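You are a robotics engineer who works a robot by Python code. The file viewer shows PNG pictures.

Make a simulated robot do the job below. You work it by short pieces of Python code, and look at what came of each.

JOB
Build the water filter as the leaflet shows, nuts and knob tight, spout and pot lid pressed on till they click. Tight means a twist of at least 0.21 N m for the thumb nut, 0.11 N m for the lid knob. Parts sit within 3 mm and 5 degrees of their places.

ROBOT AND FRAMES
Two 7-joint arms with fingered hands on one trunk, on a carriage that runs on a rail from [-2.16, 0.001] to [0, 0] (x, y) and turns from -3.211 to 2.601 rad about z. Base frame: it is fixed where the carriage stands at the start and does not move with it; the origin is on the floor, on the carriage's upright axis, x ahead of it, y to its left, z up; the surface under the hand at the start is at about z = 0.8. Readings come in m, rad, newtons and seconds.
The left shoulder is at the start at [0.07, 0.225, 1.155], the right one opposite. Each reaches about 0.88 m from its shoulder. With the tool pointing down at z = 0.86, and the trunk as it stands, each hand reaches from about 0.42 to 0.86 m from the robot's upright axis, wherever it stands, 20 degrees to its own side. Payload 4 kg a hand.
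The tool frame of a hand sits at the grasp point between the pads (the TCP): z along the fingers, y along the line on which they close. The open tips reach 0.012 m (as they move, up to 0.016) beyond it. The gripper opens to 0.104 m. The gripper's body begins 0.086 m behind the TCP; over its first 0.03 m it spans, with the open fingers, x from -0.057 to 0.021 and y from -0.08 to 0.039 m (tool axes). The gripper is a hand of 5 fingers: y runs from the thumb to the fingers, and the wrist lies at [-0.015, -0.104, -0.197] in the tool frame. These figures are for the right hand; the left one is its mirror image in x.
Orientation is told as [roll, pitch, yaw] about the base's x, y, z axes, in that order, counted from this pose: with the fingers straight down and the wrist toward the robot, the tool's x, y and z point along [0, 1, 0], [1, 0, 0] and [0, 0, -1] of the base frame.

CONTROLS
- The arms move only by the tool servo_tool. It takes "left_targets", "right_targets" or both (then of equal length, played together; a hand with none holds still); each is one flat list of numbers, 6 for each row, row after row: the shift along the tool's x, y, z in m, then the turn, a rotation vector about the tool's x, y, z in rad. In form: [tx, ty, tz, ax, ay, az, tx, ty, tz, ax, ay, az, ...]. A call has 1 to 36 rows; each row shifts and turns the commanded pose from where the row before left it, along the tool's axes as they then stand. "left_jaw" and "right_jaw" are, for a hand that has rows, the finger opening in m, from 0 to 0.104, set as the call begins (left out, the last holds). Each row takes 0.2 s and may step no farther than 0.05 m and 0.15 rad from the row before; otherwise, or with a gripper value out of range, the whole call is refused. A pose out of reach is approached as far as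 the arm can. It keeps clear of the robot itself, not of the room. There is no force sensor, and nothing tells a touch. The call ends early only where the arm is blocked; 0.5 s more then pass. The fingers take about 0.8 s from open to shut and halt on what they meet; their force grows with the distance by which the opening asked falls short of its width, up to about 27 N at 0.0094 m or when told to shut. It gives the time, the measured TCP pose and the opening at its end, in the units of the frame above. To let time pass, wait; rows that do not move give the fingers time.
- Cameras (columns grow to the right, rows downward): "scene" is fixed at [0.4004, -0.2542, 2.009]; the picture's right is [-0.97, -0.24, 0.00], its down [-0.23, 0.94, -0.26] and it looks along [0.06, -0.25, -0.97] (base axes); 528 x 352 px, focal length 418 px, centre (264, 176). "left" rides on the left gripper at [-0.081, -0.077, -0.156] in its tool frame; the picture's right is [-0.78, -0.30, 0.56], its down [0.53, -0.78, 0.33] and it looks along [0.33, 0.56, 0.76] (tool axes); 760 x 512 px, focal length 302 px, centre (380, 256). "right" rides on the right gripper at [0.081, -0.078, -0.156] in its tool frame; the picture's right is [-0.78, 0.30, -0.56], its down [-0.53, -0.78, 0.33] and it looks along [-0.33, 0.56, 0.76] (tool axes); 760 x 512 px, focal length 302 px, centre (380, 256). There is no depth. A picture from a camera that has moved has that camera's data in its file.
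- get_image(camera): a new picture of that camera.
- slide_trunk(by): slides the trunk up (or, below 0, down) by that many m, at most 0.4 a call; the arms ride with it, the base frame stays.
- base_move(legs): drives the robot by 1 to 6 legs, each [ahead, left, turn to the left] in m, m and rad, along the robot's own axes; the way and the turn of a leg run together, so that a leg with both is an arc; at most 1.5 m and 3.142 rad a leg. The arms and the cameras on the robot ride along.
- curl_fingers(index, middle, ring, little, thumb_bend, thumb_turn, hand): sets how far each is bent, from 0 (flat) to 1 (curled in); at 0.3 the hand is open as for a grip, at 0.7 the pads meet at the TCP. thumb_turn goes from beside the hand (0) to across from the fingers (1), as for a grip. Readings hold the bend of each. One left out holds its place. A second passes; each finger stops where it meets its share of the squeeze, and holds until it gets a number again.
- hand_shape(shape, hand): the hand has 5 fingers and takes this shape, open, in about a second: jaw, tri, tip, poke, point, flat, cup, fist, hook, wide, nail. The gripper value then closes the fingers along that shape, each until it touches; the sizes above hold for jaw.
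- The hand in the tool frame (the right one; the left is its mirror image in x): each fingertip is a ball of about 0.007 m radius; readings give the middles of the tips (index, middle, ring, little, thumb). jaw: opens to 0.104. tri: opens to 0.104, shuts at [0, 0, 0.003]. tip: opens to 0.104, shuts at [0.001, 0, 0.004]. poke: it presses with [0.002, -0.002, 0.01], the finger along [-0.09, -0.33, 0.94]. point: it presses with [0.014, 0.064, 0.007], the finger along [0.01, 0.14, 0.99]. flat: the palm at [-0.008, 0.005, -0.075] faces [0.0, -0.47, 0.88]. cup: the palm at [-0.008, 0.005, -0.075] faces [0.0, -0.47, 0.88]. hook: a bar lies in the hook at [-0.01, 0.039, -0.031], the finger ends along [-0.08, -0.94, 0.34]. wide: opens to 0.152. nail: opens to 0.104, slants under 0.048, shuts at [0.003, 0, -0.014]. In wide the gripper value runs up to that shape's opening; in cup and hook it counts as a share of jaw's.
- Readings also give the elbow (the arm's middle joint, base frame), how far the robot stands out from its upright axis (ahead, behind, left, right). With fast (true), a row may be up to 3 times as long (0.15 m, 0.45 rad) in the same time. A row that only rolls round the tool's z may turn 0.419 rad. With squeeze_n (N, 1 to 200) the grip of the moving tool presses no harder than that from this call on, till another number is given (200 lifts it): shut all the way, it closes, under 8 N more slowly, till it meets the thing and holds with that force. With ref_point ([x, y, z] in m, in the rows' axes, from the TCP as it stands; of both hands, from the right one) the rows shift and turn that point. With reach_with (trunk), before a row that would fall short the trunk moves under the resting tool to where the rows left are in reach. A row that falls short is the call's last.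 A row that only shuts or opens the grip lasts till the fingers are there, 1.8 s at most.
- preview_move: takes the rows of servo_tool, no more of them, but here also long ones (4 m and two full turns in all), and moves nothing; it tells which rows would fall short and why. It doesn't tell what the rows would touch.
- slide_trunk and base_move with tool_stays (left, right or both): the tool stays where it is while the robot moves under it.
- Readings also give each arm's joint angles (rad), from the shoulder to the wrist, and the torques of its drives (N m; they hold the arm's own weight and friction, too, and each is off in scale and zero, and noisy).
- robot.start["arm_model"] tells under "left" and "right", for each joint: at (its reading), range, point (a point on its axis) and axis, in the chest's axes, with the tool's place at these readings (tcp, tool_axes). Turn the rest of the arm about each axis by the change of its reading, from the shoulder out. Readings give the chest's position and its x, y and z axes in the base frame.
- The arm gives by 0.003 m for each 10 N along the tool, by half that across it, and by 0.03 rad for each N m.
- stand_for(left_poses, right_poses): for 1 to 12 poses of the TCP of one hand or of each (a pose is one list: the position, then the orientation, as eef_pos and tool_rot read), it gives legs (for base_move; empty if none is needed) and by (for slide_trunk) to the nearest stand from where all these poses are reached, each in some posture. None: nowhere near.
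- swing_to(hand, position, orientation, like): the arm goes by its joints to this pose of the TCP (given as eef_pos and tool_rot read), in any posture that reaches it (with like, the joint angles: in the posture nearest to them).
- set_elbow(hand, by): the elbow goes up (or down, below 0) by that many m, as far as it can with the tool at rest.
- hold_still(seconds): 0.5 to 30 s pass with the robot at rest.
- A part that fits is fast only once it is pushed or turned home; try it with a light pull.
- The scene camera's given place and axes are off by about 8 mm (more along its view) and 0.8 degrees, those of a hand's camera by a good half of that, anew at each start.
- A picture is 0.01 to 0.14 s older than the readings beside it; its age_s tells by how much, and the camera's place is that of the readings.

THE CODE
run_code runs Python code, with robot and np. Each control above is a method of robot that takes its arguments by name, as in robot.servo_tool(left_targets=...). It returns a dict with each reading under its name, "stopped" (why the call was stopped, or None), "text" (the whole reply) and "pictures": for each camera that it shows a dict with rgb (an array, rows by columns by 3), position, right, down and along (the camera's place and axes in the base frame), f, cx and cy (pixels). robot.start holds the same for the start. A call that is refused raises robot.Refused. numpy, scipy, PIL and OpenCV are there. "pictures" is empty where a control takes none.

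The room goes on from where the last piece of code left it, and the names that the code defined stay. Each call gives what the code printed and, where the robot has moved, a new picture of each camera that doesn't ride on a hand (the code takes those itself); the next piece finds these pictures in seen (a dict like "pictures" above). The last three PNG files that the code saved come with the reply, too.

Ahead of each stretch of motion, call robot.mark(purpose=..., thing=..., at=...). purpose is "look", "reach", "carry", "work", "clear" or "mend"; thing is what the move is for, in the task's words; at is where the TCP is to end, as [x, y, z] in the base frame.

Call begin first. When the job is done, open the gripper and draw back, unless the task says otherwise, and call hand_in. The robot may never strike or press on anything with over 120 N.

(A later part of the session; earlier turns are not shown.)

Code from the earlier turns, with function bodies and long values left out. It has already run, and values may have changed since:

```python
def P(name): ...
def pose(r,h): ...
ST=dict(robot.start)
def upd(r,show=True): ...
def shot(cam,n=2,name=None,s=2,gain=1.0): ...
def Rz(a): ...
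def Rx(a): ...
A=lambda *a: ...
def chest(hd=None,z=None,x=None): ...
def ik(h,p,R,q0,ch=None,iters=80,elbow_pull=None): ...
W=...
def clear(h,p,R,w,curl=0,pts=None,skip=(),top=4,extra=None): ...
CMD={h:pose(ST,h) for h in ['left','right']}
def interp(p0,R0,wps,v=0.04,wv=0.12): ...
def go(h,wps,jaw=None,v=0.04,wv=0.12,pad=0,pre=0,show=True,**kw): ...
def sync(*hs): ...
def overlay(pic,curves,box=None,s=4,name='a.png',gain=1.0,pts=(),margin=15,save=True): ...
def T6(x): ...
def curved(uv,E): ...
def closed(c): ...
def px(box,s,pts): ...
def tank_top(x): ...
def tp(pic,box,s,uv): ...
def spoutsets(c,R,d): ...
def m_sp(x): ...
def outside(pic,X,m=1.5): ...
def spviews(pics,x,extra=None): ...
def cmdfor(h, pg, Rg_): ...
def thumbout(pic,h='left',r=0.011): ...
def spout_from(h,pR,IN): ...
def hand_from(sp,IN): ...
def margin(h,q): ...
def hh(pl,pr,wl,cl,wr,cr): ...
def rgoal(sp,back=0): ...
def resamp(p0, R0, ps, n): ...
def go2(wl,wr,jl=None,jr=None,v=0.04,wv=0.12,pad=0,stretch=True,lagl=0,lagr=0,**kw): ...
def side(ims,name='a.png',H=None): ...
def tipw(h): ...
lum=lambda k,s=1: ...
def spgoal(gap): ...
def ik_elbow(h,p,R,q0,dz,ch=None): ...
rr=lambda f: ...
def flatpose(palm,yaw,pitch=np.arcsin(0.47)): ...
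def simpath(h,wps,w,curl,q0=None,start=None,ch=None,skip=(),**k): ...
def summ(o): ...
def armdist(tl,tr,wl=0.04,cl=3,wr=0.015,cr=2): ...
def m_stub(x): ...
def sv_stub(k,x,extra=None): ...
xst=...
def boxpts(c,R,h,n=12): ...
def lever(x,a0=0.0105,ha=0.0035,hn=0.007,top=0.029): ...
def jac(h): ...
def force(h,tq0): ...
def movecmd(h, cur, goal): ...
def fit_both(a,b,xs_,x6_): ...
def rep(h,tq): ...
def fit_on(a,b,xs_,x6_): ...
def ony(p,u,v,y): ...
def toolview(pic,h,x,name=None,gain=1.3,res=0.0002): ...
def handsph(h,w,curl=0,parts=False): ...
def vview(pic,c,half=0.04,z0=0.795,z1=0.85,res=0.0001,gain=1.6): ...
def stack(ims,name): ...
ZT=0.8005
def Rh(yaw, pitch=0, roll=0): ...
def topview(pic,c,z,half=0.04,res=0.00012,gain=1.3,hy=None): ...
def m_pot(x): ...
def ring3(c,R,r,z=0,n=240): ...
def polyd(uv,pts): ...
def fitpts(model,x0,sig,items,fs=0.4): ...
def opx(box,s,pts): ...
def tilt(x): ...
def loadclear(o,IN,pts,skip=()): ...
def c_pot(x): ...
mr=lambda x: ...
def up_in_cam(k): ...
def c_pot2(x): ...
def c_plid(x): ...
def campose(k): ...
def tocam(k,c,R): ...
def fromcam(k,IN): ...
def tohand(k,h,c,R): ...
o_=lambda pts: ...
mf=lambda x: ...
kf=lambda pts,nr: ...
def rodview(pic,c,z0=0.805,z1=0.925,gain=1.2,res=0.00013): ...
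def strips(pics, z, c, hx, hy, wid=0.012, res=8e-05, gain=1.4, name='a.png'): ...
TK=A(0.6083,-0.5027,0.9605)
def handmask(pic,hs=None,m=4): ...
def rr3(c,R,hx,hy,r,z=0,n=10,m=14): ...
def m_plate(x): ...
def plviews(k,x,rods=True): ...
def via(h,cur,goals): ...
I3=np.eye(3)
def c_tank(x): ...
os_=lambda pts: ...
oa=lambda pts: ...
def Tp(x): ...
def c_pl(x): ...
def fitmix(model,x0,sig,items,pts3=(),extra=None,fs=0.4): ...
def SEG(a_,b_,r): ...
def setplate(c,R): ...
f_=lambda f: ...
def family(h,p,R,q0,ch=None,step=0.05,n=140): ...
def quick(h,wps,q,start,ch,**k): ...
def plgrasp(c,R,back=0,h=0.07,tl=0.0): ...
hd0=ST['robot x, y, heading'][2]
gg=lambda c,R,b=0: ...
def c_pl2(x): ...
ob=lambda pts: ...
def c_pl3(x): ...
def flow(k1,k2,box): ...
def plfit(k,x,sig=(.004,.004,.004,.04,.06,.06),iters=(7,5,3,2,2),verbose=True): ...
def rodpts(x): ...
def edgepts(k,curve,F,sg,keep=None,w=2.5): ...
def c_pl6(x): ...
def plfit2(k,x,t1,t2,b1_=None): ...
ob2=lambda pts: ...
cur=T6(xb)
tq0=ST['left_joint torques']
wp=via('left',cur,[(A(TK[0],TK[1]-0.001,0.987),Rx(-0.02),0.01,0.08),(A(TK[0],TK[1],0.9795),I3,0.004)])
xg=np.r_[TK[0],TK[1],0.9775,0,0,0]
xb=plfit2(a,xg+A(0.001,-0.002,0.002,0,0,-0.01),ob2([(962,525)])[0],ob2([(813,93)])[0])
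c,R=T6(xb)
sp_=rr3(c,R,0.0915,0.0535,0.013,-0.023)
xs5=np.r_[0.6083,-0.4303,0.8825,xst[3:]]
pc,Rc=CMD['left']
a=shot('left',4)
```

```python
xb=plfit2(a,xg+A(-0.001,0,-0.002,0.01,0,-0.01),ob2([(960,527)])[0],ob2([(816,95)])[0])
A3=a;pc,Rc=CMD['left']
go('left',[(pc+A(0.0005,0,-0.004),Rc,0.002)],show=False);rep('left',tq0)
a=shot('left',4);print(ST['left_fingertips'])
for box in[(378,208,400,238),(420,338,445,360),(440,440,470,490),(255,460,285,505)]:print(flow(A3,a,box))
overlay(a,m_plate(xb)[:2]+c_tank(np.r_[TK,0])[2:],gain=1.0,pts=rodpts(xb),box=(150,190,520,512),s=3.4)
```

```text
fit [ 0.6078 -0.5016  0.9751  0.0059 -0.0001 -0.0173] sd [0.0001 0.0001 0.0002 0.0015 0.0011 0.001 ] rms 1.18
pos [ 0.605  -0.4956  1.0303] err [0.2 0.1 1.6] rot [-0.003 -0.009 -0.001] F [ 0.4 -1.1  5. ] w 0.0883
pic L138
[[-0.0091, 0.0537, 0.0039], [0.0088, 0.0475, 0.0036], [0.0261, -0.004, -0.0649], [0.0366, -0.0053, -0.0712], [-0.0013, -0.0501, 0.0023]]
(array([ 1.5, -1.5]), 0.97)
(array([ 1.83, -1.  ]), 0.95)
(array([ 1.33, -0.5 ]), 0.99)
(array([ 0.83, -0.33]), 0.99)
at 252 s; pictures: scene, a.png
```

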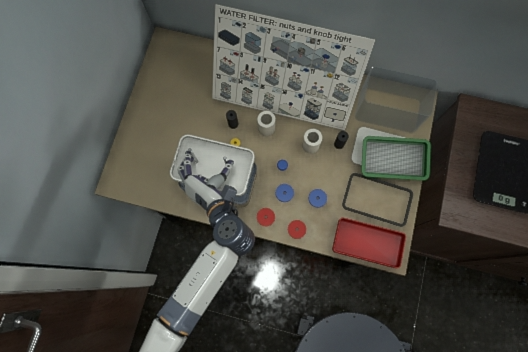

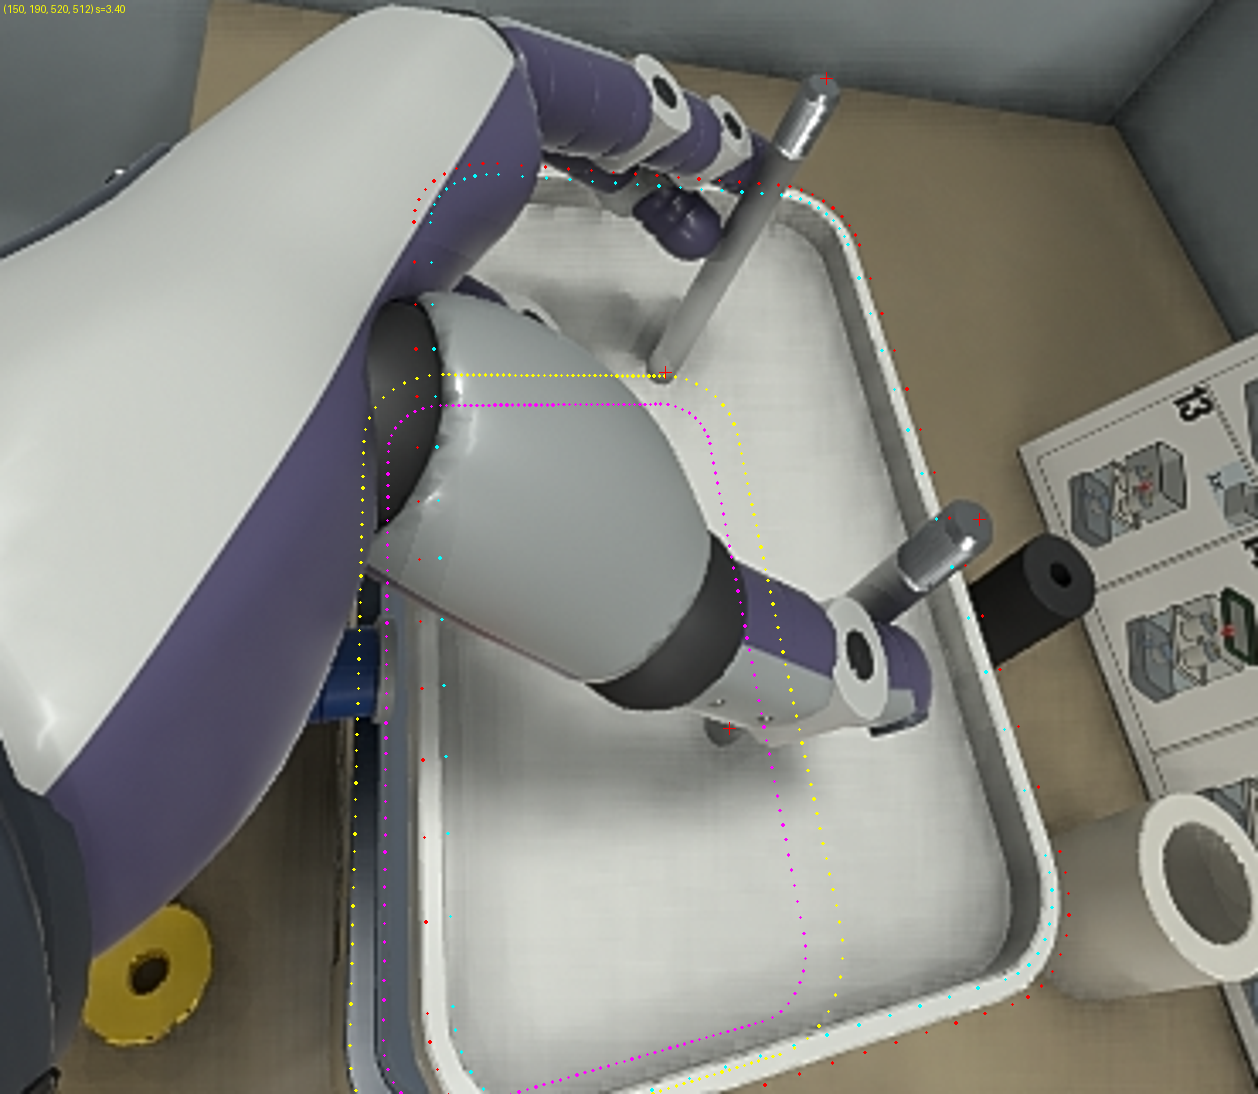

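```python
pc,Rc=CMD['left']
robot.mark(purpose='clear',thing='plate with the two rods',at=[0.605,-0.37,1.0])
go('left',[(pc+A(0,0,0.002),Rc)],jaw=0.104,pad=1,squeeze_n=200,show=False)
go('left',[(pc+A(0,0.022,0.006),Rc,0.011),(pc+A(0,0.09,0.0),Rc,0.035),(pc+A(0,0.135,-0.06),Rc,0.035)])
a=shot('left',4,'l.png',1.5)
overlay(a,m_plate(xg+A(0,0.001,-0.003,0,0,0))[:1]+c_tank(np.r_[TK,0])[:1]+c_tank(np.r_[TK,0])[2:],gain=1.2,pts=rodpts(xg+A(0,0.001,-0.003,0,0,0)))
```

```text
left t 255.0 pos [ 0.6061 -0.3614  0.9683] err mm [ 1.3 -0.7 -0.4] rot err [-0.004 -0.003 -0.004] w 0.104 
  q [1.773, 1.944, -1.99, 2.285, 0.239, -1.012, 2.667] el [0.5384, 0.1173, 1.104] chest z 1.1331 
  tq [2.52, -3.59, 6.58, 0.72, -0.89, 0.19, -0.12]
pic L139
at 255 s; pictures: scene, l.png, a.png
```

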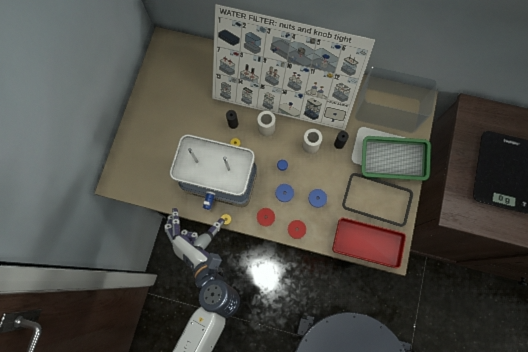

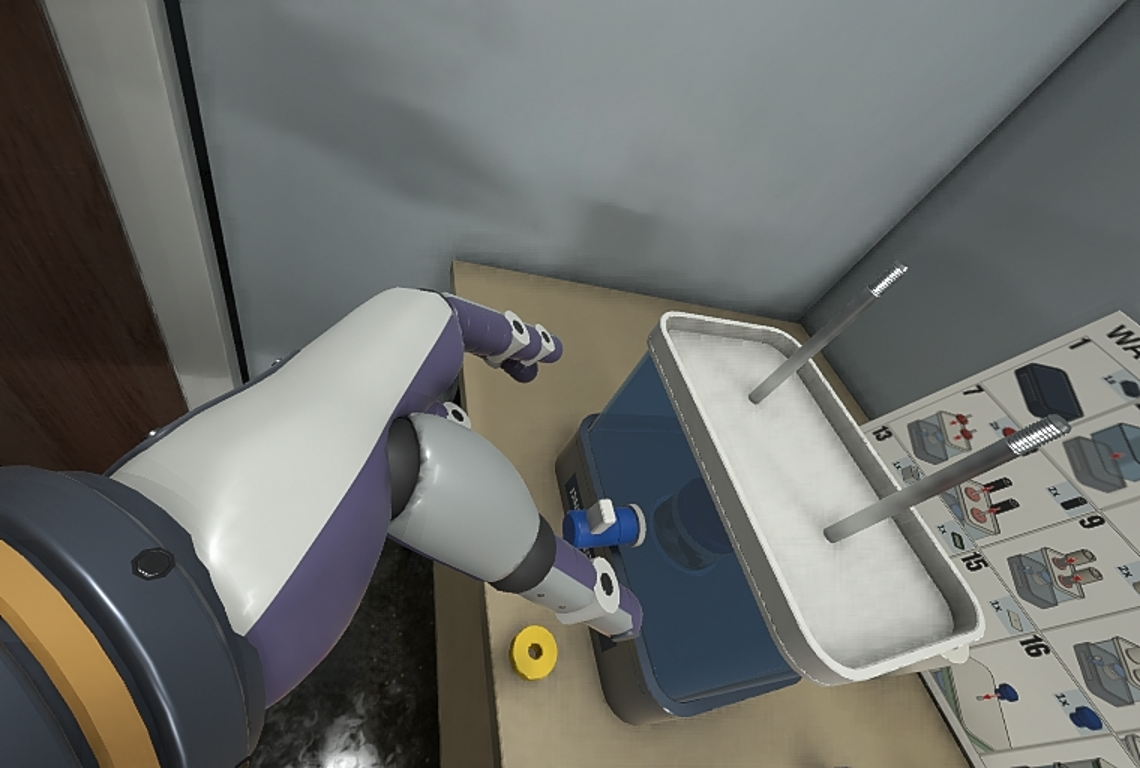

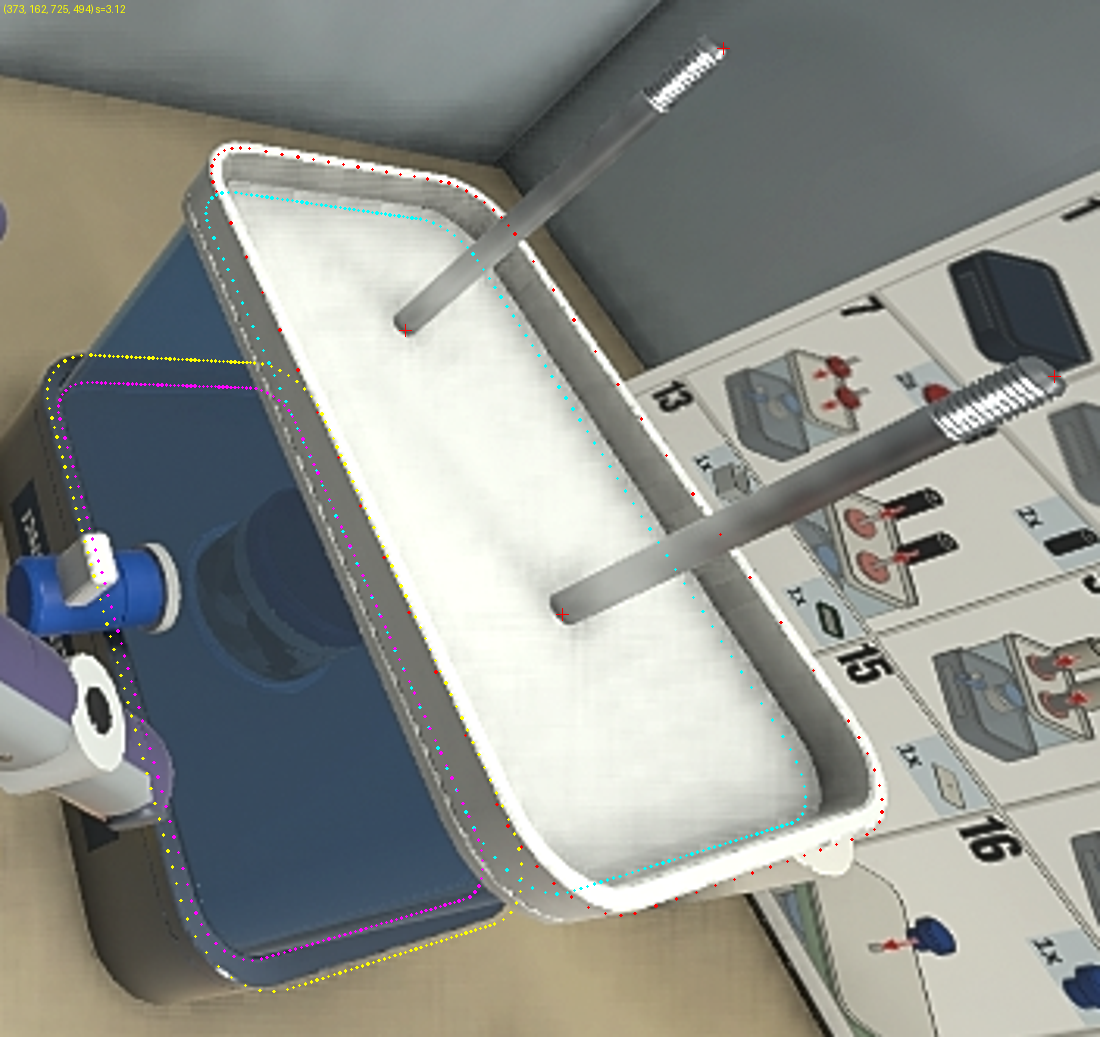

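```python
ob3=lambda pts:opx((373,162),3.12,pts)
xb=plfit2(a,xg+A(0,0.001,-0.003,0,0,0),ob3([(1049,372)])[0],ob3([(719,44)])[0],ob3([(565,610)])[0])
PLC=A(0.6087,-0.5018,0.9748);setplate(PLC,I3);W.pop('pot');print(P(a)['position'])
items=dict(w1=(0.448,-0.4275,0.809),w2=(0.352,-0.415,0.809),cA=(0.617,-0.682,0.865),cB=(0.2886,-0.6975,0.865),s1=(0.516,-0.695,0.865),s2=(0.373,-0.676,0.865),k1=(0.412,-0.51,0.81),k2=(0.3146,-0.5185,0.81),r1=(0.5655,-0.502,1.145),r2=(0.652,-0.502,1.145),r1l=(0.5655,-0.502,1.01),r2l=(0.652,-0.502,1.01))
for hd,z in[(-0.3,1.133),(-0.1,1.133),(0.1,1.133),(0.1,1.19),(0.3,1.133)]:
    q=np.array(ST['left_joint angles']);E=0;Q=[]
    for f in np.linspace(0.04,1,25):q,ep,er,pts=ik('left',*CMD['left'],q,chest(hd0+(hd-hd0)*f,1.133+(z-1.133)*f),iters=12);E=max(E,ep+0.3*er);Q.append(q)
    print('\n',hd,z,'left',round(E,4),q.round(2),pts[3].round(2),'min|q6|',np.abs(np.array(Q)[:,5]).min().round(2))
    for k,v in items.items():
        res=[]
        for yaw in(-0.9,-0.5,0.0):
            q2,ep,er,pts=ik('right',A(*v),Rh(yaw),[0.9,1.0,-0.3,1.6,0.9,-1.4,0.5],chest(hd,z));res.append(f'{yaw}: e{ep*1000:.0f} q4 {q2[3]:.2f} q6 {q2[5]:.2f} ez {pts[3][2]:.2f}')
        print('  ',k,' | '.join(res))
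```

```text
fit [ 0.609  -0.5023  0.9751  0.0116 -0.0036 -0.0103] sd [0.0001 0.0002 0.0002 0.0017 0.0009 0.0012] rms 1.61
[ 0.5217 -0.2767  1.1222]

 -0.3 1.133 left 0.0001 [ 1.34  0.15 -1.46  1.4   0.39 -0.89  2.35] [0.46 0.12 1.06] min|q6| 0.89
   w1 -0.9: e0 q4 1.93 q6 -1.71 ez 0.92 | -0.5: e0 q4 1.96 q6 -1.44 ez 0.93 | 0.0: e0 q4 1.89 q6 -1.19 ez 0.94
   w2 -0.9: e0 q4 2.25 q6 -1.76 ez 0.93 | -0.5: e0 q4 2.27 q6 -1.42 ez 0.95 | 0.0: e0 q4 2.19 q6 -1.08 ez 0.98
   cA -0.9: e0 q4 0.27 q6 -0.98 ez 1.08 | -0.5: e1 q4 0.16 q6 -0.89 ez 1.09 | 0.0: e30 q4 0.30 q6 -1.05 ez 1.07
   cB -0.9: e0 q4 1.77 q6 -1.11 ez 1.06 | -0.5: e0 q4 1.68 q6 -1.04 ez 1.04 | 0.0: e0 q4 1.48 q6 -1.09 ez 1.04
   s1 -0.9: e0 q4 1.07 q6 -1.27 ez 1.00 | -0.5: e0 q4 1.01 q6 -1.15 ez 1.00 | 0.0: e0 q4 0.73 q6 -1.20 ez 1.03
   s2 -0.9: e0 q4 1.65 q6 -1.31 ez 1.01 | -0.5: e0 q4 1.58 q6 -1.11 ez 1.02 | 0.0: e0 q4 1.39 q6 -1.15 ez 1.01
   k1 -0.9: e0 q4 1.93 q6 -1.55 ez 0.94 | -0.5: e0 q4 1.92 q6 -1.27 ez 0.96 | 0.0: e0 q4 1.81 q6 -1.07 ez 0.97
   k2 -0.9: e0 q4 2.18 q6 -1.43 ez 1.00 | -0.5: e0 q4 2.15 q6 -1.06 ez 1.04 | 0.0: e0 q4 2.02 q6 -0.84 ez 1.04
   r1 -0.9: e0 q4 1.22 q6 -1.93 ez 1.13 | -0.5: e0 q4 1.25 q6 -1.79 ez 1.13 | 0.0: e0 q4 1.14 q6 -1.69 ez 1.13
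   r2 -0.9: e0 q4 0.62 q6 -1.64 ez 1.19 | -0.5: e0 q4 0.71 q6 -1.56 ez 1.17 | 0.0: e0 q4 0.51 q6 -1.48 ez 1.19
   r1l -0.9: e0 q4 1.40 q6 -1.80 ez 1.04 | -0.5: e0 q4 1.43 q6 -1.62 ez 1.04 | 0.0: e0 q4 1.33 q6 -1.50 ez 1.04
   r2l -0.9: e0 q4 0.91 q6 -1.59 ez 1.08 | -0.5: e0 q4 0.97 q6 -1.45 ez 1.08 | 0.0: e0 q4 0.84 q6 -1.36 ez 1.09

 -0.1 1.133 left 0.0001 [ 1.37 -0.14 -1.52  1.16  0.47 -0.75  2.27] [0.41 0.12 1.07] min|q6| 0.75
   w1 -0.9: e0 q4 2.08 q6 -1.68 ez 0.95 | -0.5: e0 q4 2.10 q6 -1.35 ez 0.98 | 0.0: e0 q4 2.02 q6 -1.00 ez 1.01
   w2 -0.9: e0 q4 2.38 q6 -1.65 ez 1.00 | -0.5: e0 q4 2.38 q6 -1.28 ez 1.02 | 0.0: e0 q4 2.29 q6 -1.06 ez 0.99
   cA -0.9: e0 q4 0.79 q6 -1.19 ez 1.02 | -0.5: e0 q4 0.74 q6 -1.08 ez 1.03 | 0.0: e1 q4 0.19 q6 -1.08 ez 1.09
   cB -0.9: e0 q4 1.84 q6 -1.41 ez 0.94 | -0.5: e0 q4 1.73 q6 -1.35 ez 0.94 | 0.0: e0 q4 1.52 q6 -1.43 ez 0.96
   s1 -0.9: e0 q4 1.25 q6 -1.27 ez 1.01 | -0.5: e0 q4 1.19 q6 -1.12 ez 1.01 | 0.0: e0 q4 0.95 q6 -1.18 ez 1.02
   s2 -0.9: e0 q4 1.75 q6 -1.31 ez 1.00 | -0.5: e0 q4 1.67 q6 -1.20 ez 0.99 | 0.0: e0 q4 1.48 q6 -1.22 ez 1.00
   k1 -0.9: e0 q4 2.06 q6 -1.42 ez 1.01 | -0.5: e0 q4 2.04 q6 -1.05 ez 1.05 | 0.0: e0 q4 1.92 q6 -0.88 ez 1.03
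   k2 -0.9: e0 q4 2.28 q6 -1.44 ez 0.97 | -0.5: e0 q4 2.23 q6 -1.24 ez 0.95 | 0.0: e0 q4 2.09 q6 -1.17 ez 0.94
   r1 -0.9: e0 q4 1.42 q6 -1.98 ez 1.13 | -0.5: e0 q4 1.44 q6 -1.88 ez 1.11 | 0.0: e0 q4 1.33 q6 -1.77 ez 1.11
   r2 -0.9: e0 q4 0.98 q6 -1.82 ez 1.15 | -0.5: e0 q4 1.03 q6 -1.71 ez 1.14 | 0.0: e0 q4 0.90 q6 -1.63 ez 1.15
   r1l -0.9: e0 q4 1.60 q6 -1.86 ez 1.04 | -0.5: e0 q4 1.62 q6 -1.66 ez 1.04 | 0.0: e0 q4 1.51 q6 -1.51 ez 1.04
   r2l -0.9: e0 q4 1.20 q6 -1.71 ez 1.06 | -0.5: e0 q4 1.23 q6 -1.55 ez 1.05 | 0.0: e0 q4 1.12 q6 -1.45 ez 1.06

 0.1 1.133 left 0.0608 [ 1.39 -0.38 -1.57  0.88  0.62 -0.59  2.12] [0.36 0.12 1.08] min|q6| 0.59
   w1 -0.9: e0 q4 2.20 q6 -1.51 ez 1.04 | -0.5: e0 q4 2.20 q6 -1.29 ez 0.99 | 0.0: e0 q4 2.11 q6 -1.10 ez 0.97
   w2 -0.9: e0 q4 2.47 q6 -1.64 ez 0.96 | -0.5: e0 q4 2.46 q6 -1.37 ez 0.94 | 0.0: e0 q4 2.35 q6 -1.22 ez 0.93
   cA -0.9: e0 q4 0.99 q6 -1.20 ez 1.02 | -0.5: e0 q4 0.93 q6 -1.07 ez 1.03 | 0.0: e0 q4 0.61 q6 -1.15 ez 1.04
   cB -0.9: e0 q4 1.84 q6 -1.50 ez 0.91 | -0.5: e0 q4 1.73 q6 -1.48 ez 0.91 | 0.0: e0 q4 1.51 q6 -1.60 ez 0.93
   s1 -0.9: e0 q4 1.36 q6 -1.17 ez 1.04 | -0.5: e0 q4 1.29 q6 -1.07 ez 1.03 | 0.0: e0 q4 1.05 q6 -1.10 ez 1.04
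   s2 -0.9: e0 q4 1.80 q6 -1.47 ez 0.93 | -0.5: e0 q4 1.70 q6 -1.40 ez 0.93 | 0.0: e0 q4 1.50 q6 -1.47 ez 0.94
   k1 -0.9: e0 q4 2.15 q6 -1.48 ez 0.96 | -0.5: e0 q4 2.11 q6 -1.28 ez 0.94 | 0.0: e0 q4 1.98 q6 -1.19 ez 0.93
   k2 -0.9: e0 q4 2.33 q6 -1.47 ez 0.91 | -0.5: e0 q4 2.26 q6 -1.31 ez 0.91 | 0.0: e0 q4 2.11 q6 -1.32 ez 0.91
   r1 -0.9: e0 q4 1.57 q6 -1.99 ez 1.14 | -0.5: e0 q4 1.57 q6 -1.91 ez 1.10 | 0.0: e0 q4 1.46 q6 -1.78 ez 1.10
   r2 -0.9: e0 q4 1.20 q6 -1.93 ez 1.13 | -0.5: e0 q4 1.23 q6 -1.80 ez 1.12 | 0.0: e0 q4 1.10 q6 -1.71 ez 1.12
   r1l -0.9: e0 q4 1.74 q6 -1.82 ez 1.06 | -0.5: e0 q4 1.75 q6 -1.53 ez 1.08 | 0.0: e0 q4 1.64 q6 -1.30 ez 1.09
   r2l -0.9: e0 q4 1.39 q6 -1.76 ez 1.05 | -0.5: e0 q4 1.41 q6 -1.58 ez 1.05 | 0.0: e0 q4 1.30 q6 -1.45 ez 1.05

 0.1 1.19 left 0.0811 [ 1.27 -0.38 -1.59  0.81  0.49 -0.52  2.15] [0.36 0.12 1.1 ] min|q6| 0.52
   w1 -0.9: e0 q4 2.11 q6 -1.45 ez 1.06 | -0.5: e0 q4 2.11 q6 -1.14 ez 1.06 | 0.0: e0 q4 2.03 q6 -0.89 ez 1.04
   w2 -0.9: e0 q4 2.36 q6 -1.49 ez 1.02 | -0.5: e0 q4 2.35 q6 -1.19 ez 1.00 | 0.0: e0 q4 2.25 q6 -1.00 ez 1.00
   cA -0.9: e0 q4 0.92 q6 -1.09 ez 1.06 | -0.5: e0 q4 0.86 q6 -0.95 ez 1.06 | 0.0: e0 q4 0.49 q6 -1.05 ez 1.08
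   cB -0.9: e0 q4 1.79 q6 -1.32 ez 0.96 | -0.5: e0 q4 1.68 q6 -1.30 ez 0.96 | 0.0: e0 q4 1.45 q6 -1.43 ez 0.98
   s1 -0.9: e0 q4 1.31 q6 -1.00 ez 1.10 | -0.5: e0 q4 1.23 q6 -0.90 ez 1.08 | 0.0: e0 q4 0.98 q6 -1.00 ez 1.08
   s2 -0.9: e0 q4 1.75 q6 -1.30 ez 0.98 | -0.5: e0 q4 1.65 q6 -1.22 ez 0.98 | 0.0: e0 q4 1.45 q6 -1.30 ez 1.00
   k1 -0.9: e0 q4 2.06 q6 -1.32 ez 1.02 | -0.5: e0 q4 2.02 q6 -1.09 ez 1.00 | 0.0: e0 q4 1.90 q6 -0.98 ez 1.00
   k2 -0.9: e0 q4 2.23 q6 -1.29 ez 0.98 | -0.5: e0 q4 2.17 q6 -1.10 ez 0.97 | 0.0: e0 q4 2.03 q6 -1.10 ez 0.98
   r1 -0.9: e0 q4 1.66 q6 -1.99 ez 1.14 | -0.5: e0 q4 1.67 q6 -1.77 ez 1.14 | 0.0: e0 q4 1.55 q6 -1.61 ez 1.14
   r2 -0.9: e0 q4 1.31 q6 -1.87 ez 1.15 | -0.5: e0 q4 1.33 q6 -1.72 ez 1.14 | 0.0: e0 q4 1.21 q6 -1.62 ez 1.15
   r1l -0.9: e0 q4 1.77 q6 -1.70 ez 1.10 | -0.5: e0 q4 1.77 q6 -1.37 ez 1.13 | 0.0: e0 q4 1.66 q6 -1.14 ez 1.15
   r2l -0.9: e0 q4 1.42 q6 -1.67 ez 1.08 | -0.5: e0 q4 1.44 q6 -1.46 ez 1.08 | 0.0: e0 q4 1.33 q6 -1.32 ez 1.09

 0.3 1.133 left 0.2926 [ 1.37 -0.38 -1.58  0.78  0.71 -0.54  1.99] [0.33 0.19 1.07] min|q6| 0.54
   w1 -0.9: e0 q4 2.28 q6 -1.63 ez 0.94 | -0.5: e0 q4 2.26 q6 -1.38 ez 0.92 | 0.0: e0 q4 2.15 q6 -1.25 ez 0.92
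   w2 -0.9: e10 q4 2.49 q6 -1.62 ez 0.89 | -0.5: e0 q4 2.48 q6 -1.35 ez 0.91 | 0.0: e0 q4 2.35 q6 -1.29 ez 0.91
   cA -0.9: e0 q4 1.09 q6 -1.17 ez 1.03 | -0.5: e0 q4 1.02 q6 -1.08 ez 1.02 | 0.0: e0 q4 0.71 q6 -1.13 ez 1.05
   cB -0.9: e0 q4 1.79 q6 -1.53 ez 0.89 | -0.5: e0 q4 1.66 q6 -1.55 ez 0.90 | 0.0: e0 q4 1.43 q6 -1.67 ez 0.93
   s1 -0.9: e0 q4 1.40 q6 -1.36 ez 0.96 | -0.5: e0 q4 1.31 q6 -1.30 ez 0.96 | 0.0: e0 q4 1.06 q6 -1.36 ez 0.98
   s2 -0.9: e0 q4 1.78 q6 -1.52 ez 0.90 | -0.5: e0 q4 1.68 q6 -1.49 ez 0.91 | 0.0: e0 q4 1.46 q6 -1.59 ez 0.93
   k1 -0.9: e0 q4 2.19 q6 -1.51 ez 0.91 | -0.5: e0 q4 2.13 q6 -1.34 ez 0.90 | 0.0: e0 q4 1.99 q6 -1.33 ez 0.90
   k2 -0.9: e0 q4 2.32 q6 -1.44 ez 0.89 | -0.5: e0 q4 2.24 q6 -1.34 ez 0.89 | 0.0: e0 q4 2.08 q6 -1.41 ez 0.89
   r1 -0.9: e0 q4 1.67 q6 -1.88 ez 1.17 | -0.5: e0 q4 1.65 q6 -1.95 ez 1.09 | 0.0: e0 q4 1.53 q6 -1.88 ez 1.09
   r2 -0.9: e0 q4 1.34 q6 -1.97 ez 1.12 | -0.5: e0 q4 1.35 q6 -1.82 ez 1.11 | 0.0: e0 q4 1.22 q6 -1.74 ez 1.12
   r1l -0.9: e0 q4 1.84 q6 -1.89 ez 1.02 | -0.5: e0 q4 1.83 q6 -1.77 ez 1.00 | 0.0: e0 q4 1.70 q6 -1.70 ez 0.99
   r2l -0.9: e0 q4 1.52 q6 -1.68 ez 1.08 | -0.5: e0 q4 1.53 q6 -1.46 ez 1.09 | 0.0: e0 q4 1.41 q6 -1.39 ez 1.07
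at 255 s; pictures: none, as the robot has not moved
```

```python
import inspect
a=shot('scene',name='a.png'); b=shot('left',name='b.png'); c=shot('right',name='c.png')
print(a,b,c)
```

```text
pic S140
pic L141
pic R142
S140 L141 R142
at 255 s; pictures: a.png, b.png, c.png
```

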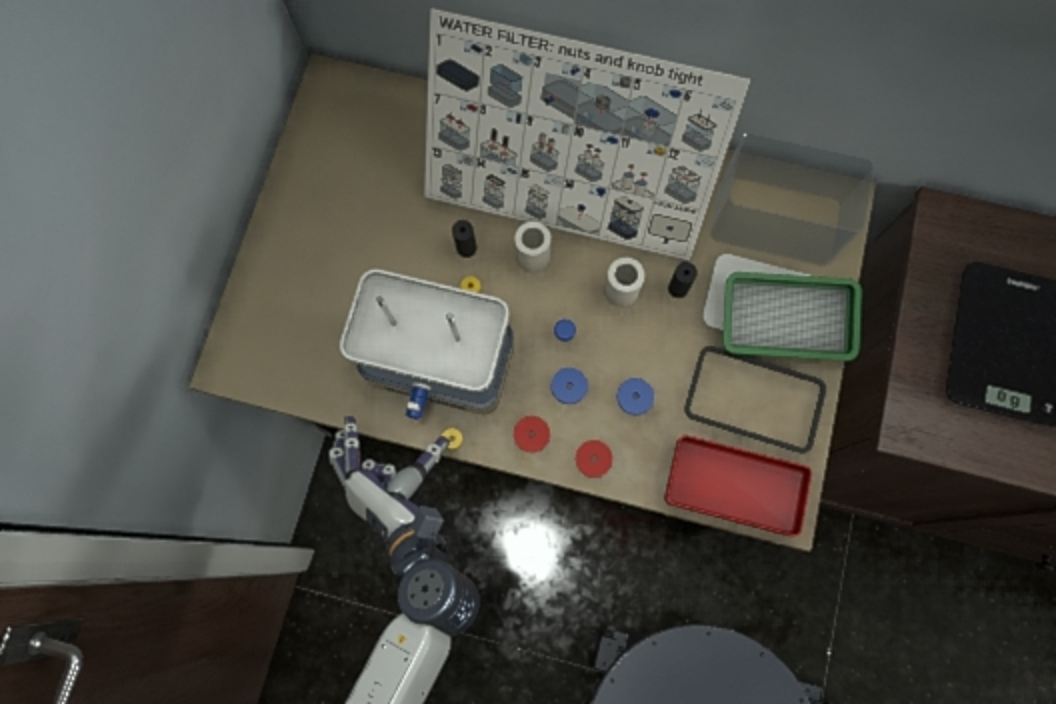

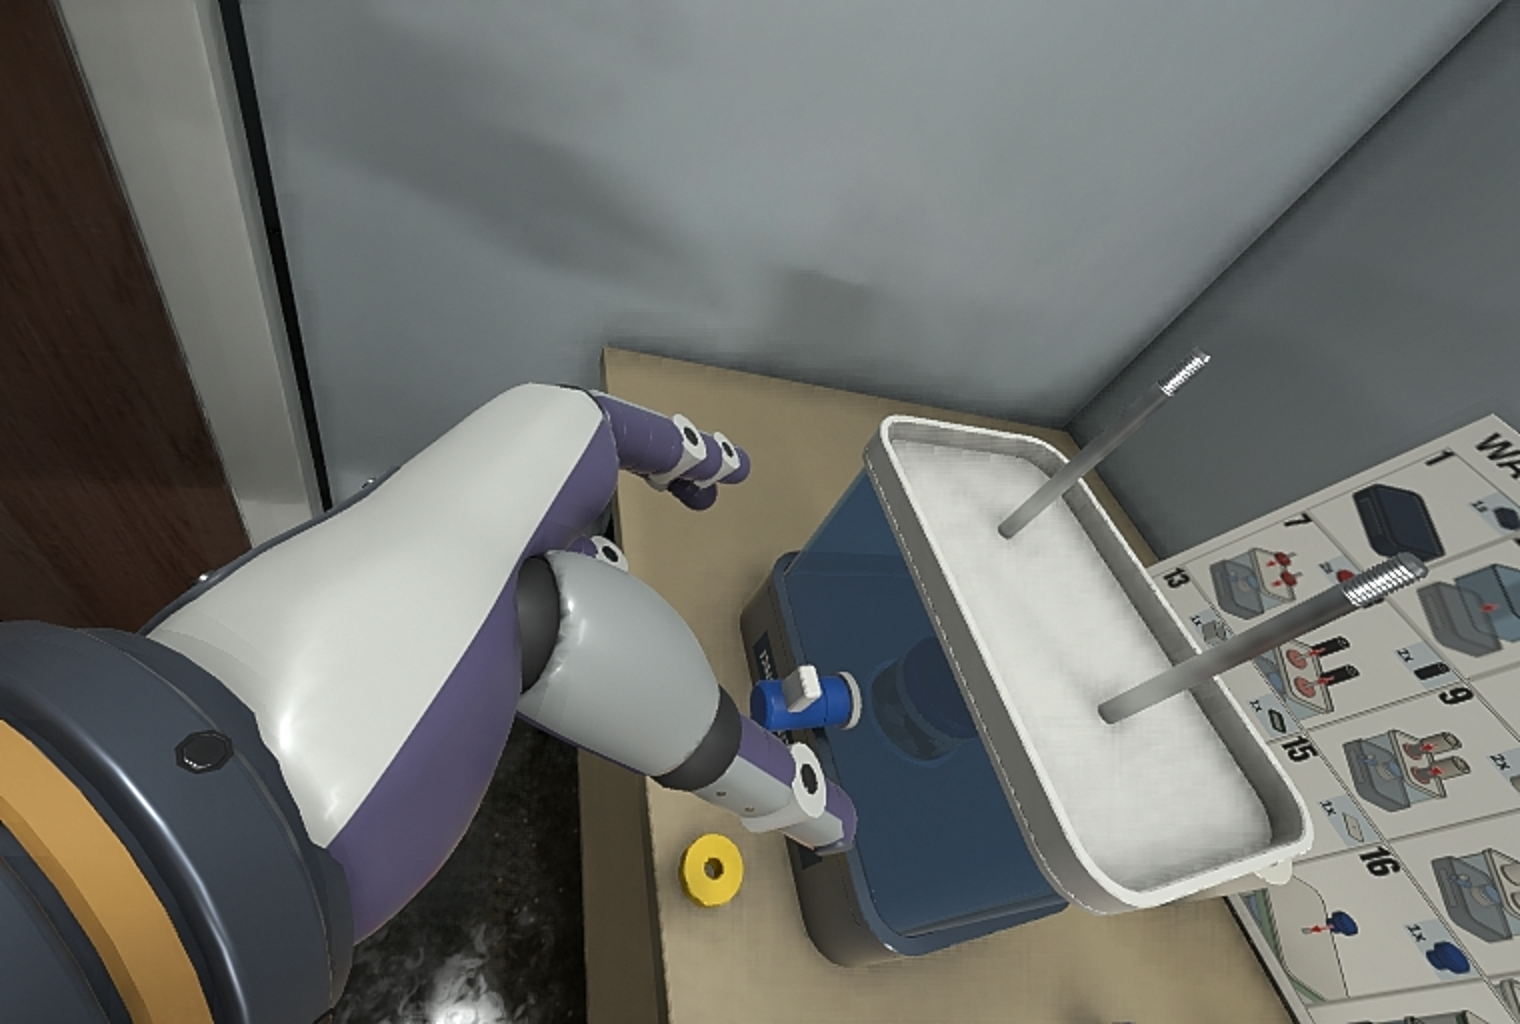

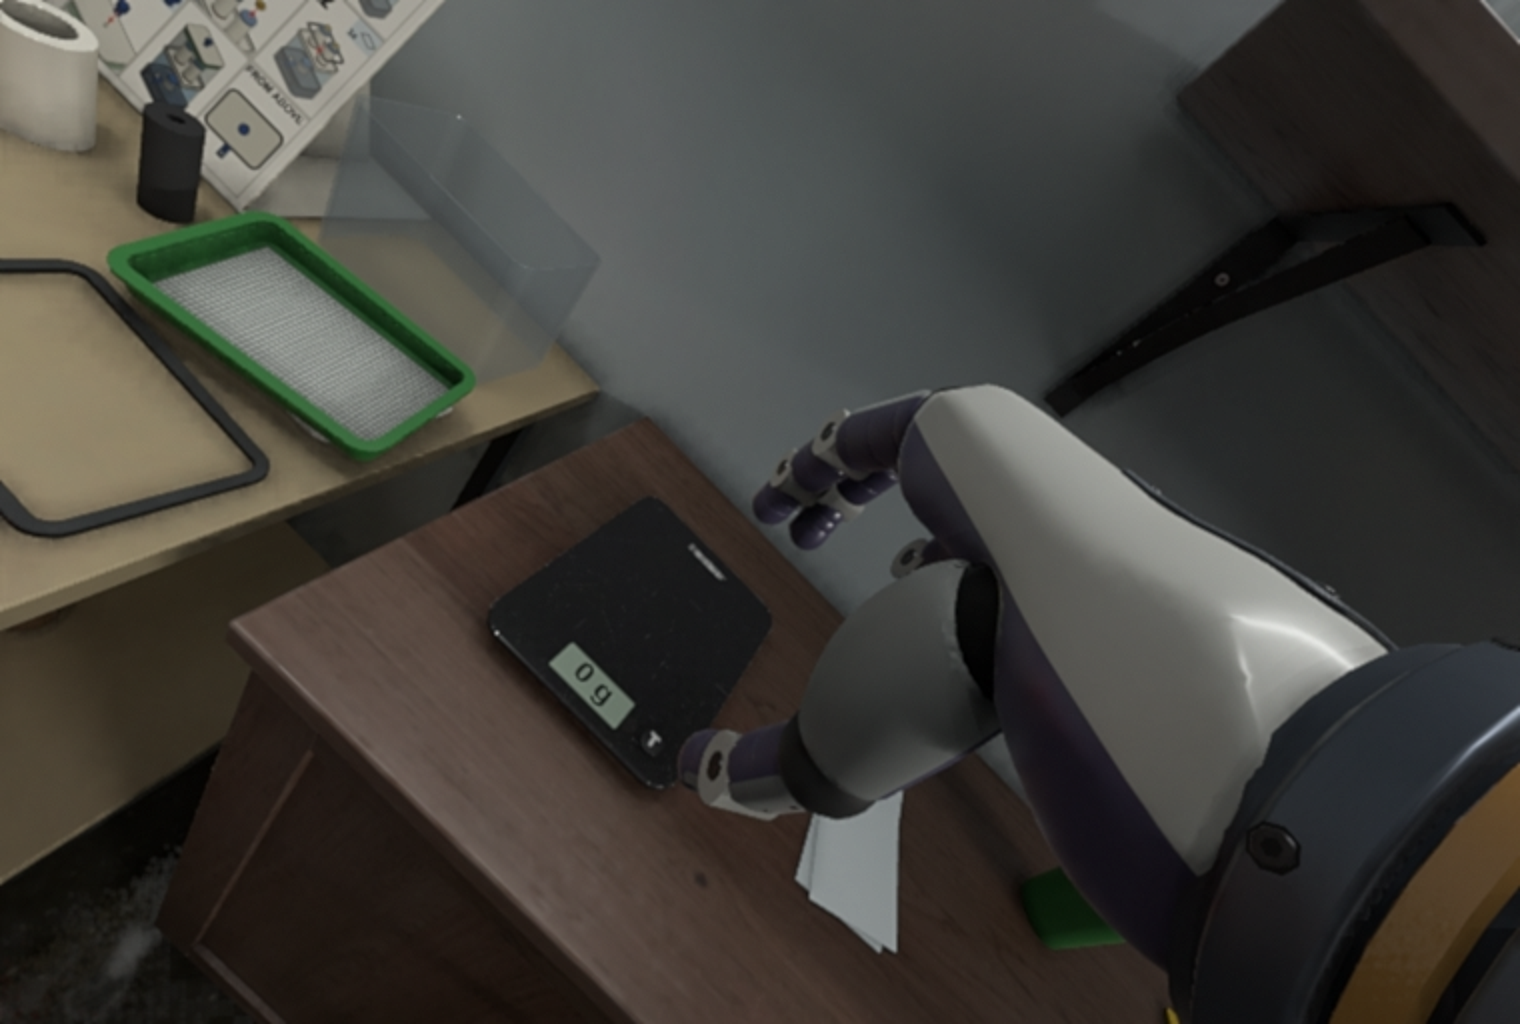

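```python
WA=[A(0.448,-0.4275,ZT),A(0.352,-0.415,ZT)];RODS=[A(0.5655,-0.502,1.070),A(0.652,-0.502,1.070)]
hd0=ST['robot x, y, heading'][2]
print('ZT',ZT)
for hd,yaw in [(-0.12,-0.5),(-0.12,-0.3),(-0.2,-0.5),(-0.12,-0.7)]:
    M=Rz(hd0-hd);pg=WA[1]+A(0,0,0.2);Rg=Rh(yaw,0.025)
    o=simpath('right',[(M@pg,M@Rg)],0.075,2);print('== hd',hd,'yaw',yaw,(M@pg).round(3));summ(o)
    q=o[-1][2];ch=chest(hd);st=(pg,Rg)
    for nm,wps in [('wa1',[(WA[1]+A(0,0,0.0095),Rg)]),('rod2',[(WA[1]+A(0.03,-0.02,0.15),Rg),(A(0.5,-0.5,1.105),Rg),(RODS[1]+A(0,0,0.02),Rg),(RODS[1]+A(0,0,-0.06),Rg)]),('wa0',[(RODS[1]+A(0,0,0.03),Rg),(A(0.48,-0.46,1.10),Rg),(WA[0]+A(0,0,0.2),Rg),(WA[0]+A(0,0,0.0095),Rg)]),('rod1',[(WA[0]+A(0,0,0.2),Rg),(A(0.5,-0.48,1.105),Rg),(RODS[0]+A(0,0,0.02),Rg),(RODS[0]+A(0,0,-0.06),Rg)])]:
        o=simpath('right',wps,0.065,2,q0=q,start=st,ch=ch,skip=('table',));print(nm,end=' ');summ(o);q=o[-1][2];st=wps[-1][:2]
        print('    hh',min(hh(pose(ST,'left'),t[:2],0.104,2,0.065,2)[0] for t in o))
```

```text
ZT 0.8005
== hd -0.12 yaw -0.5 [-0.304 -0.451  1.   ]
n 6 min clear (170, 'index', 'cab') maxerr 0.0001 max dq 0.13 q4max 2.46 end q [ 0.11  1.3   0.29  2.46  1.06 -1.76  1.06] el [-0.53 -0.18  1.05] min el z 1.007
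wa1 n 5 min clear (62, 'thumb', 'tray') maxerr 0.0001 max dq 0.13 q4max 2.49 end q [-0.37  1.    0.12  2.38  0.43 -1.38  0.99] el [-0.04 -0.51  0.96] min el z 0.955
    hh (139, 'flange', 'cam')
rod2 n 16 min clear (15, 'thumb', 'rod2') maxerr 0.0001 max dq 0.27 q4max 2.41 end q [ 1.27  0.78 -0.78  1.24  0.76 -1.47  0.58] el [ 0.26 -0.49  1.07] min el z 0.968
    hh (114, 'cam', 'cam')
wa0 n 16 min clear (6, 'middle', 'base') maxerr 0.0 max dq 0.19 q4max 2.18 end q [ 0.74  1.31 -1.06  2.1   0.59 -1.18  1.33] el [ 0.08 -0.56  1.06] min el z 1.062
    hh (76, 'cam', 'cam')
rod1 n 13 min clear (9, 'middle', 'plate') maxerr 0.0 max dq 0.13 q4max 2.18 end q [ 1.26  1.09 -0.92  1.62  0.95 -1.47  0.77] el [ 0.17 -0.54  1.09] min el z 1.074
    hh (76, 'cam', 'cam')
== hd -0.12 yaw -0.3 [-0.304 -0.451  1.   ]
n 5 min clear (170, 'index', 'cab') maxerr 0.0001 max dq 0.14 q4max 2.43 end q [ 0.04  1.18  0.43  2.43  1.11 -1.73  0.77] el [-0.52 -0.18  1.01] min el z 1.008
wa1 n 5 min clear (51, 'upper', 'cab') maxerr 0.0001 max dq 0.12 q4max 2.46 end q [-0.4   0.84  0.27  2.36  0.55 -1.32  0.6 ] el [-0.06 -0.48  0.92] min el z 0.919
    hh (145, 'thumb', 'index')
rod2 n 16 min clear (13, 'index', 'rod2') maxerr 0.0 max dq 0.25 q4max 2.38 end q [ 1.23  0.78 -0.67  1.22  0.83 -1.43  0.34] el [ 0.26 -0.49  1.06] min el z 0.93
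    hh (110, 'cam', 'cam')
wa0 n 16 min clear (2, 'middle', 'base') maxerr 0.0 max dq 0.19 q4max 2.17 end q [ 0.52  1.33 -0.83  2.08  0.66 -1.03  1.07] el [ 0.06 -0.56  1.06] min el z 1.058
    hh (71, 'thumb', 'index')
rod1 n 13 min clear (4, 'middle', 'plate') maxerr 0.0 max dq 0.13 q4max 2.17 end q [ 1.11  1.07 -0.71  1.6   1.   -1.44  0.51] el [ 0.17 -0.54  1.07] min el z 1.069
    hh (71, 'thumb', 'index')
== hd -0.2 yaw -0.5 [-0.267 -0.474  1.   ]
n 5 min clear (164, 'index', 'scale') maxerr 0.0001 max dq 0.11 q4max 2.41 end q [ 0.56  1.26 -0.18  2.41  1.03 -1.76  1.07] el [-0.52 -0.23  1.05] min el z 1.007
wa1 n 5 min clear (62, 'thumb', 'tray') maxerr 0.0 max dq 0.15 q4max 2.44 end q [-0.01  1.22 -0.34  2.34  0.47 -1.31  1.21] el [-0.02 -0.55  1.01] min el z 1.011
    hh (139, 'flange', 'cam')
rod2 n 16 min clear (15, 'thumb', 'rod2') maxerr 0.0 max dq 0.2 q4max 2.36 end q [ 1.34  0.66 -0.85  1.15  0.76 -1.43  0.57] el [ 0.25 -0.48  1.08] min el z 1.023
    hh (114, 'cam', 'cam')
wa0 n 16 min clear (6, 'middle', 'base') maxerr 0.0 max dq 0.21 q4max 2.13 end q [ 0.81  1.18 -1.1   2.05  0.58 -1.23  1.26] el [ 0.07 -0.56  1.04] min el z 1.038
    hh (76, 'cam', 'cam')
rod1 n 13 min clear (9, 'middle', 'plate') maxerr 0.0 max dq 0.14 q4max 2.13 end q [ 1.33  0.96 -1.    1.56  0.94 -1.46  0.76] el [ 0.17 -0.54  1.09] min el z 1.051
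    hh (76, 'cam', 'cam')
== hd -0.12 yaw -0.7 [-0.304 -0.451  1.   ]
n 8 min clear (170, 'index', 'cab') maxerr 0.0001 max dq 0.11 q4max 2.47 end q [ 0.44  1.46 -0.13  2.47  1.07 -1.76  1.37] el [-0.54 -0.19  1.1 ] min el z 1.006
wa1 n 5 min clear (67, 'thumb', 'tray') maxerr 0.0001 max dq 0.15 q4max 2.49 end q [-0.02  1.38 -0.42  2.39  0.44 -1.4   1.58] el [ 0.02 -0.56  1.06] min el z 1.059
    hh (118, 'flange', 'cam')
rod2 n 16 min clear (15, 'thumb', 'rod2') maxerr 0.0001 max dq 0.19 q4max 2.41 end q [ 1.35  0.78 -0.93  1.24  0.72 -1.52  0.82] el [ 0.26 -0.49  1.09] min el z 1.061
    hh (95, 'cam', 'cam')
wa0 n 16 min clear (11, 'index', 'base') maxerr 0.0 max dq 0.19 q4max 2.18 end q [ 0.98  1.27 -1.33  2.1   0.57 -1.33  1.57] el [ 0.11 -0.56  1.07] min el z 1.071
    hh (54, 'cam', 'cam')
rod1 n 13 min clear (13, 'index', 'base') maxerr 0.0 max dq 0.13 q4max 2.18 end q [ 1.47  1.1  -1.22  1.62  0.95 -1.5   1.04] el [ 0.18 -0.54  1.12] min el z 1.083
    hh (54, 'cam', 'cam')
at 255 s; pictures: none, as the robot has not moved
```

```python
hd=-0.2
q=np.array(ST['left_joint angles']);pl=pose(ST,'left')
for h_ in np.linspace(hd0,hd,9):
    q,ep,er,pts=ik('left',pl[0],pl[1],q,chest(h_));print(round(h_,2),q.round(2),round(ep,4),pts[3].round(2),clear('left',pl[0],pl[1],0.104,2,pts,(),1))
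M=Rz(hd0-hd);pg=WA[1]+A(0,0,0.16);Rg=Rh(-0.55,0.025)
o=simpath('right',[(M@pg,M@Rg)],0.075,2);summ(o)
print(min(clear('right',Rz(a)@pg,Rz(a)@Rg,0.075,2,None,(),1)[0] for a in np.linspace(hd0-hd,0,20)))
```

```text
-1.42 [ 1.82  1.96 -2.02  2.29  0.25 -1.01  2.64] 0.0 [0.53 0.12 1.1 ] [(65, 'thumb', 'plate')]
-1.26 [ 1.87  1.66 -2.11  2.23  0.24 -1.05  2.75] 0.0001 [0.56 0.11 1.12] [(65, 'thumb', 'plate')]
-1.11 [ 1.81  1.37 -2.08  2.14  0.26 -1.05  2.86] 0.0001 [0.57 0.11 1.14] [(65, 'thumb', 'plate')]
-0.96 [ 1.73  1.11 -1.99  2.03  0.29 -1.04  2.88] 0.0001 [0.56 0.1  1.15] [(65, 'thumb', 'plate')]
-0.81 [ 1.63  0.88 -1.87  1.91  0.32 -1.01  2.83] 0.0001 [0.55 0.11 1.14] [(65, 'thumb', 'plate')]
-0.66 [ 1.56  0.66 -1.77  1.77  0.35 -0.97  2.75] 0.0001 [0.53 0.12 1.12] [(65, 'thumb', 'plate')]
-0.5 [ 1.5   0.44 -1.69  1.62  0.38 -0.92  2.64] 0.0001 [0.51 0.12 1.11] [(65, 'thumb', 'plate')]
-0.35 [ 1.47  0.22 -1.65  1.46  0.41 -0.85  2.55] 0.0 [0.48 0.12 1.1 ] [(65, 'thumb', 'plate')]
-0.2 [ 1.46  0.   -1.64  1.28  0.46 -0.76  2.45] 0.0 [0.44 0.12 1.09] [(65, 'thumb', 'plate')]
n 6 min clear (129, 'index', 'cab') maxerr 0.0001 max dq 0.1 q4max 2.44 end q [ 0.38  1.22 -0.15  2.44  0.89 -1.73  1.11] el [-0.51 -0.22  1.03] min el z 1.003
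(104, 'middle', 'scale')
at 255 s; pictures: none, as the robot has not moved
```

```python
robot.mark(purpose='reach',thing='red washer',at=[float(WA[1][0]),float(WA[1][1]),0.81])
go('right',[(M@pg,M@Rg)],jaw=0.072)
r=upd(robot.base_move(legs=[[0,0,float(hd-hd0)]],tool_stays='left'));print(r['stopped'],r['text'][:200]);sync()
print(pose(ST,'left')[0],pose(ST,'right')[0],ST['robot x, y, heading'],ST['right_joint angles'],ST['left_joint angles'],ST['chest position'])
b=shot('left',name='b.png'); c=shot('right',name='c.png')
```

```text
right t 256.7 pos [-0.2674 -0.4734  0.9601] err mm [-0.5  0.8 -0.4] rot err [ 0.002 -0.001  0.   ] w 0.0717 
  q [0.351, 1.176, -0.106, 2.445, 0.871, -1.77, 1.091] el [-0.5106, -0.2197, 1.0149] chest z 1.1341 
  tq [7.63, 9.71, 4.27, 1.27, -0.57, 0.38, -0.05]
t 266.8 stopped None base [0.0016, -0.0009, -0.194] chest z 1.1359
  left [0.6064, -0.3619, 0.9687] [-1.014, 0.022, 0.085] w 0.104 q [1.642, -0.045, -1.906, 1.264, 0.531, -0.661, 2.712] el [0.4361, 0.1096, 1.1511]
  right [0.3502, -0.4134, 0.9611] [0.002, -0.023, -0.545] w 0.0717 q [0.349, 1.183, -0.112, 2.445, 0.871, -1.759, 1.096] el [0.0277, -0.5521, 1.0216]
None time_s: 266.8
left_eef_pos: [0.6064, -0.3619, 0.9687]
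left_tool_rot: [-1.014, 0.022, 0.085]
left_gripper_width: 0.104
left_shape: tri
left_bend: [0.3, 0.3, 0.95, 0.96, 0.3, 0.97]
left_fingertips: [[-0
[ 0.6064 -0.3619  0.9687] [ 0.3502 -0.4134  0.9611] [0.0016, -0.0009, -0.194] [0.349, 1.183, -0.112, 2.445, 0.871, -1.759, 1.096] [1.642, -0.045, -1.906, 1.264, 0.531, -0.661, 2.712] [-0.0004, 0.0002, 1.1359]
pic L143
pic R144
at 267 s; pictures: scene, b.png, c.png
```

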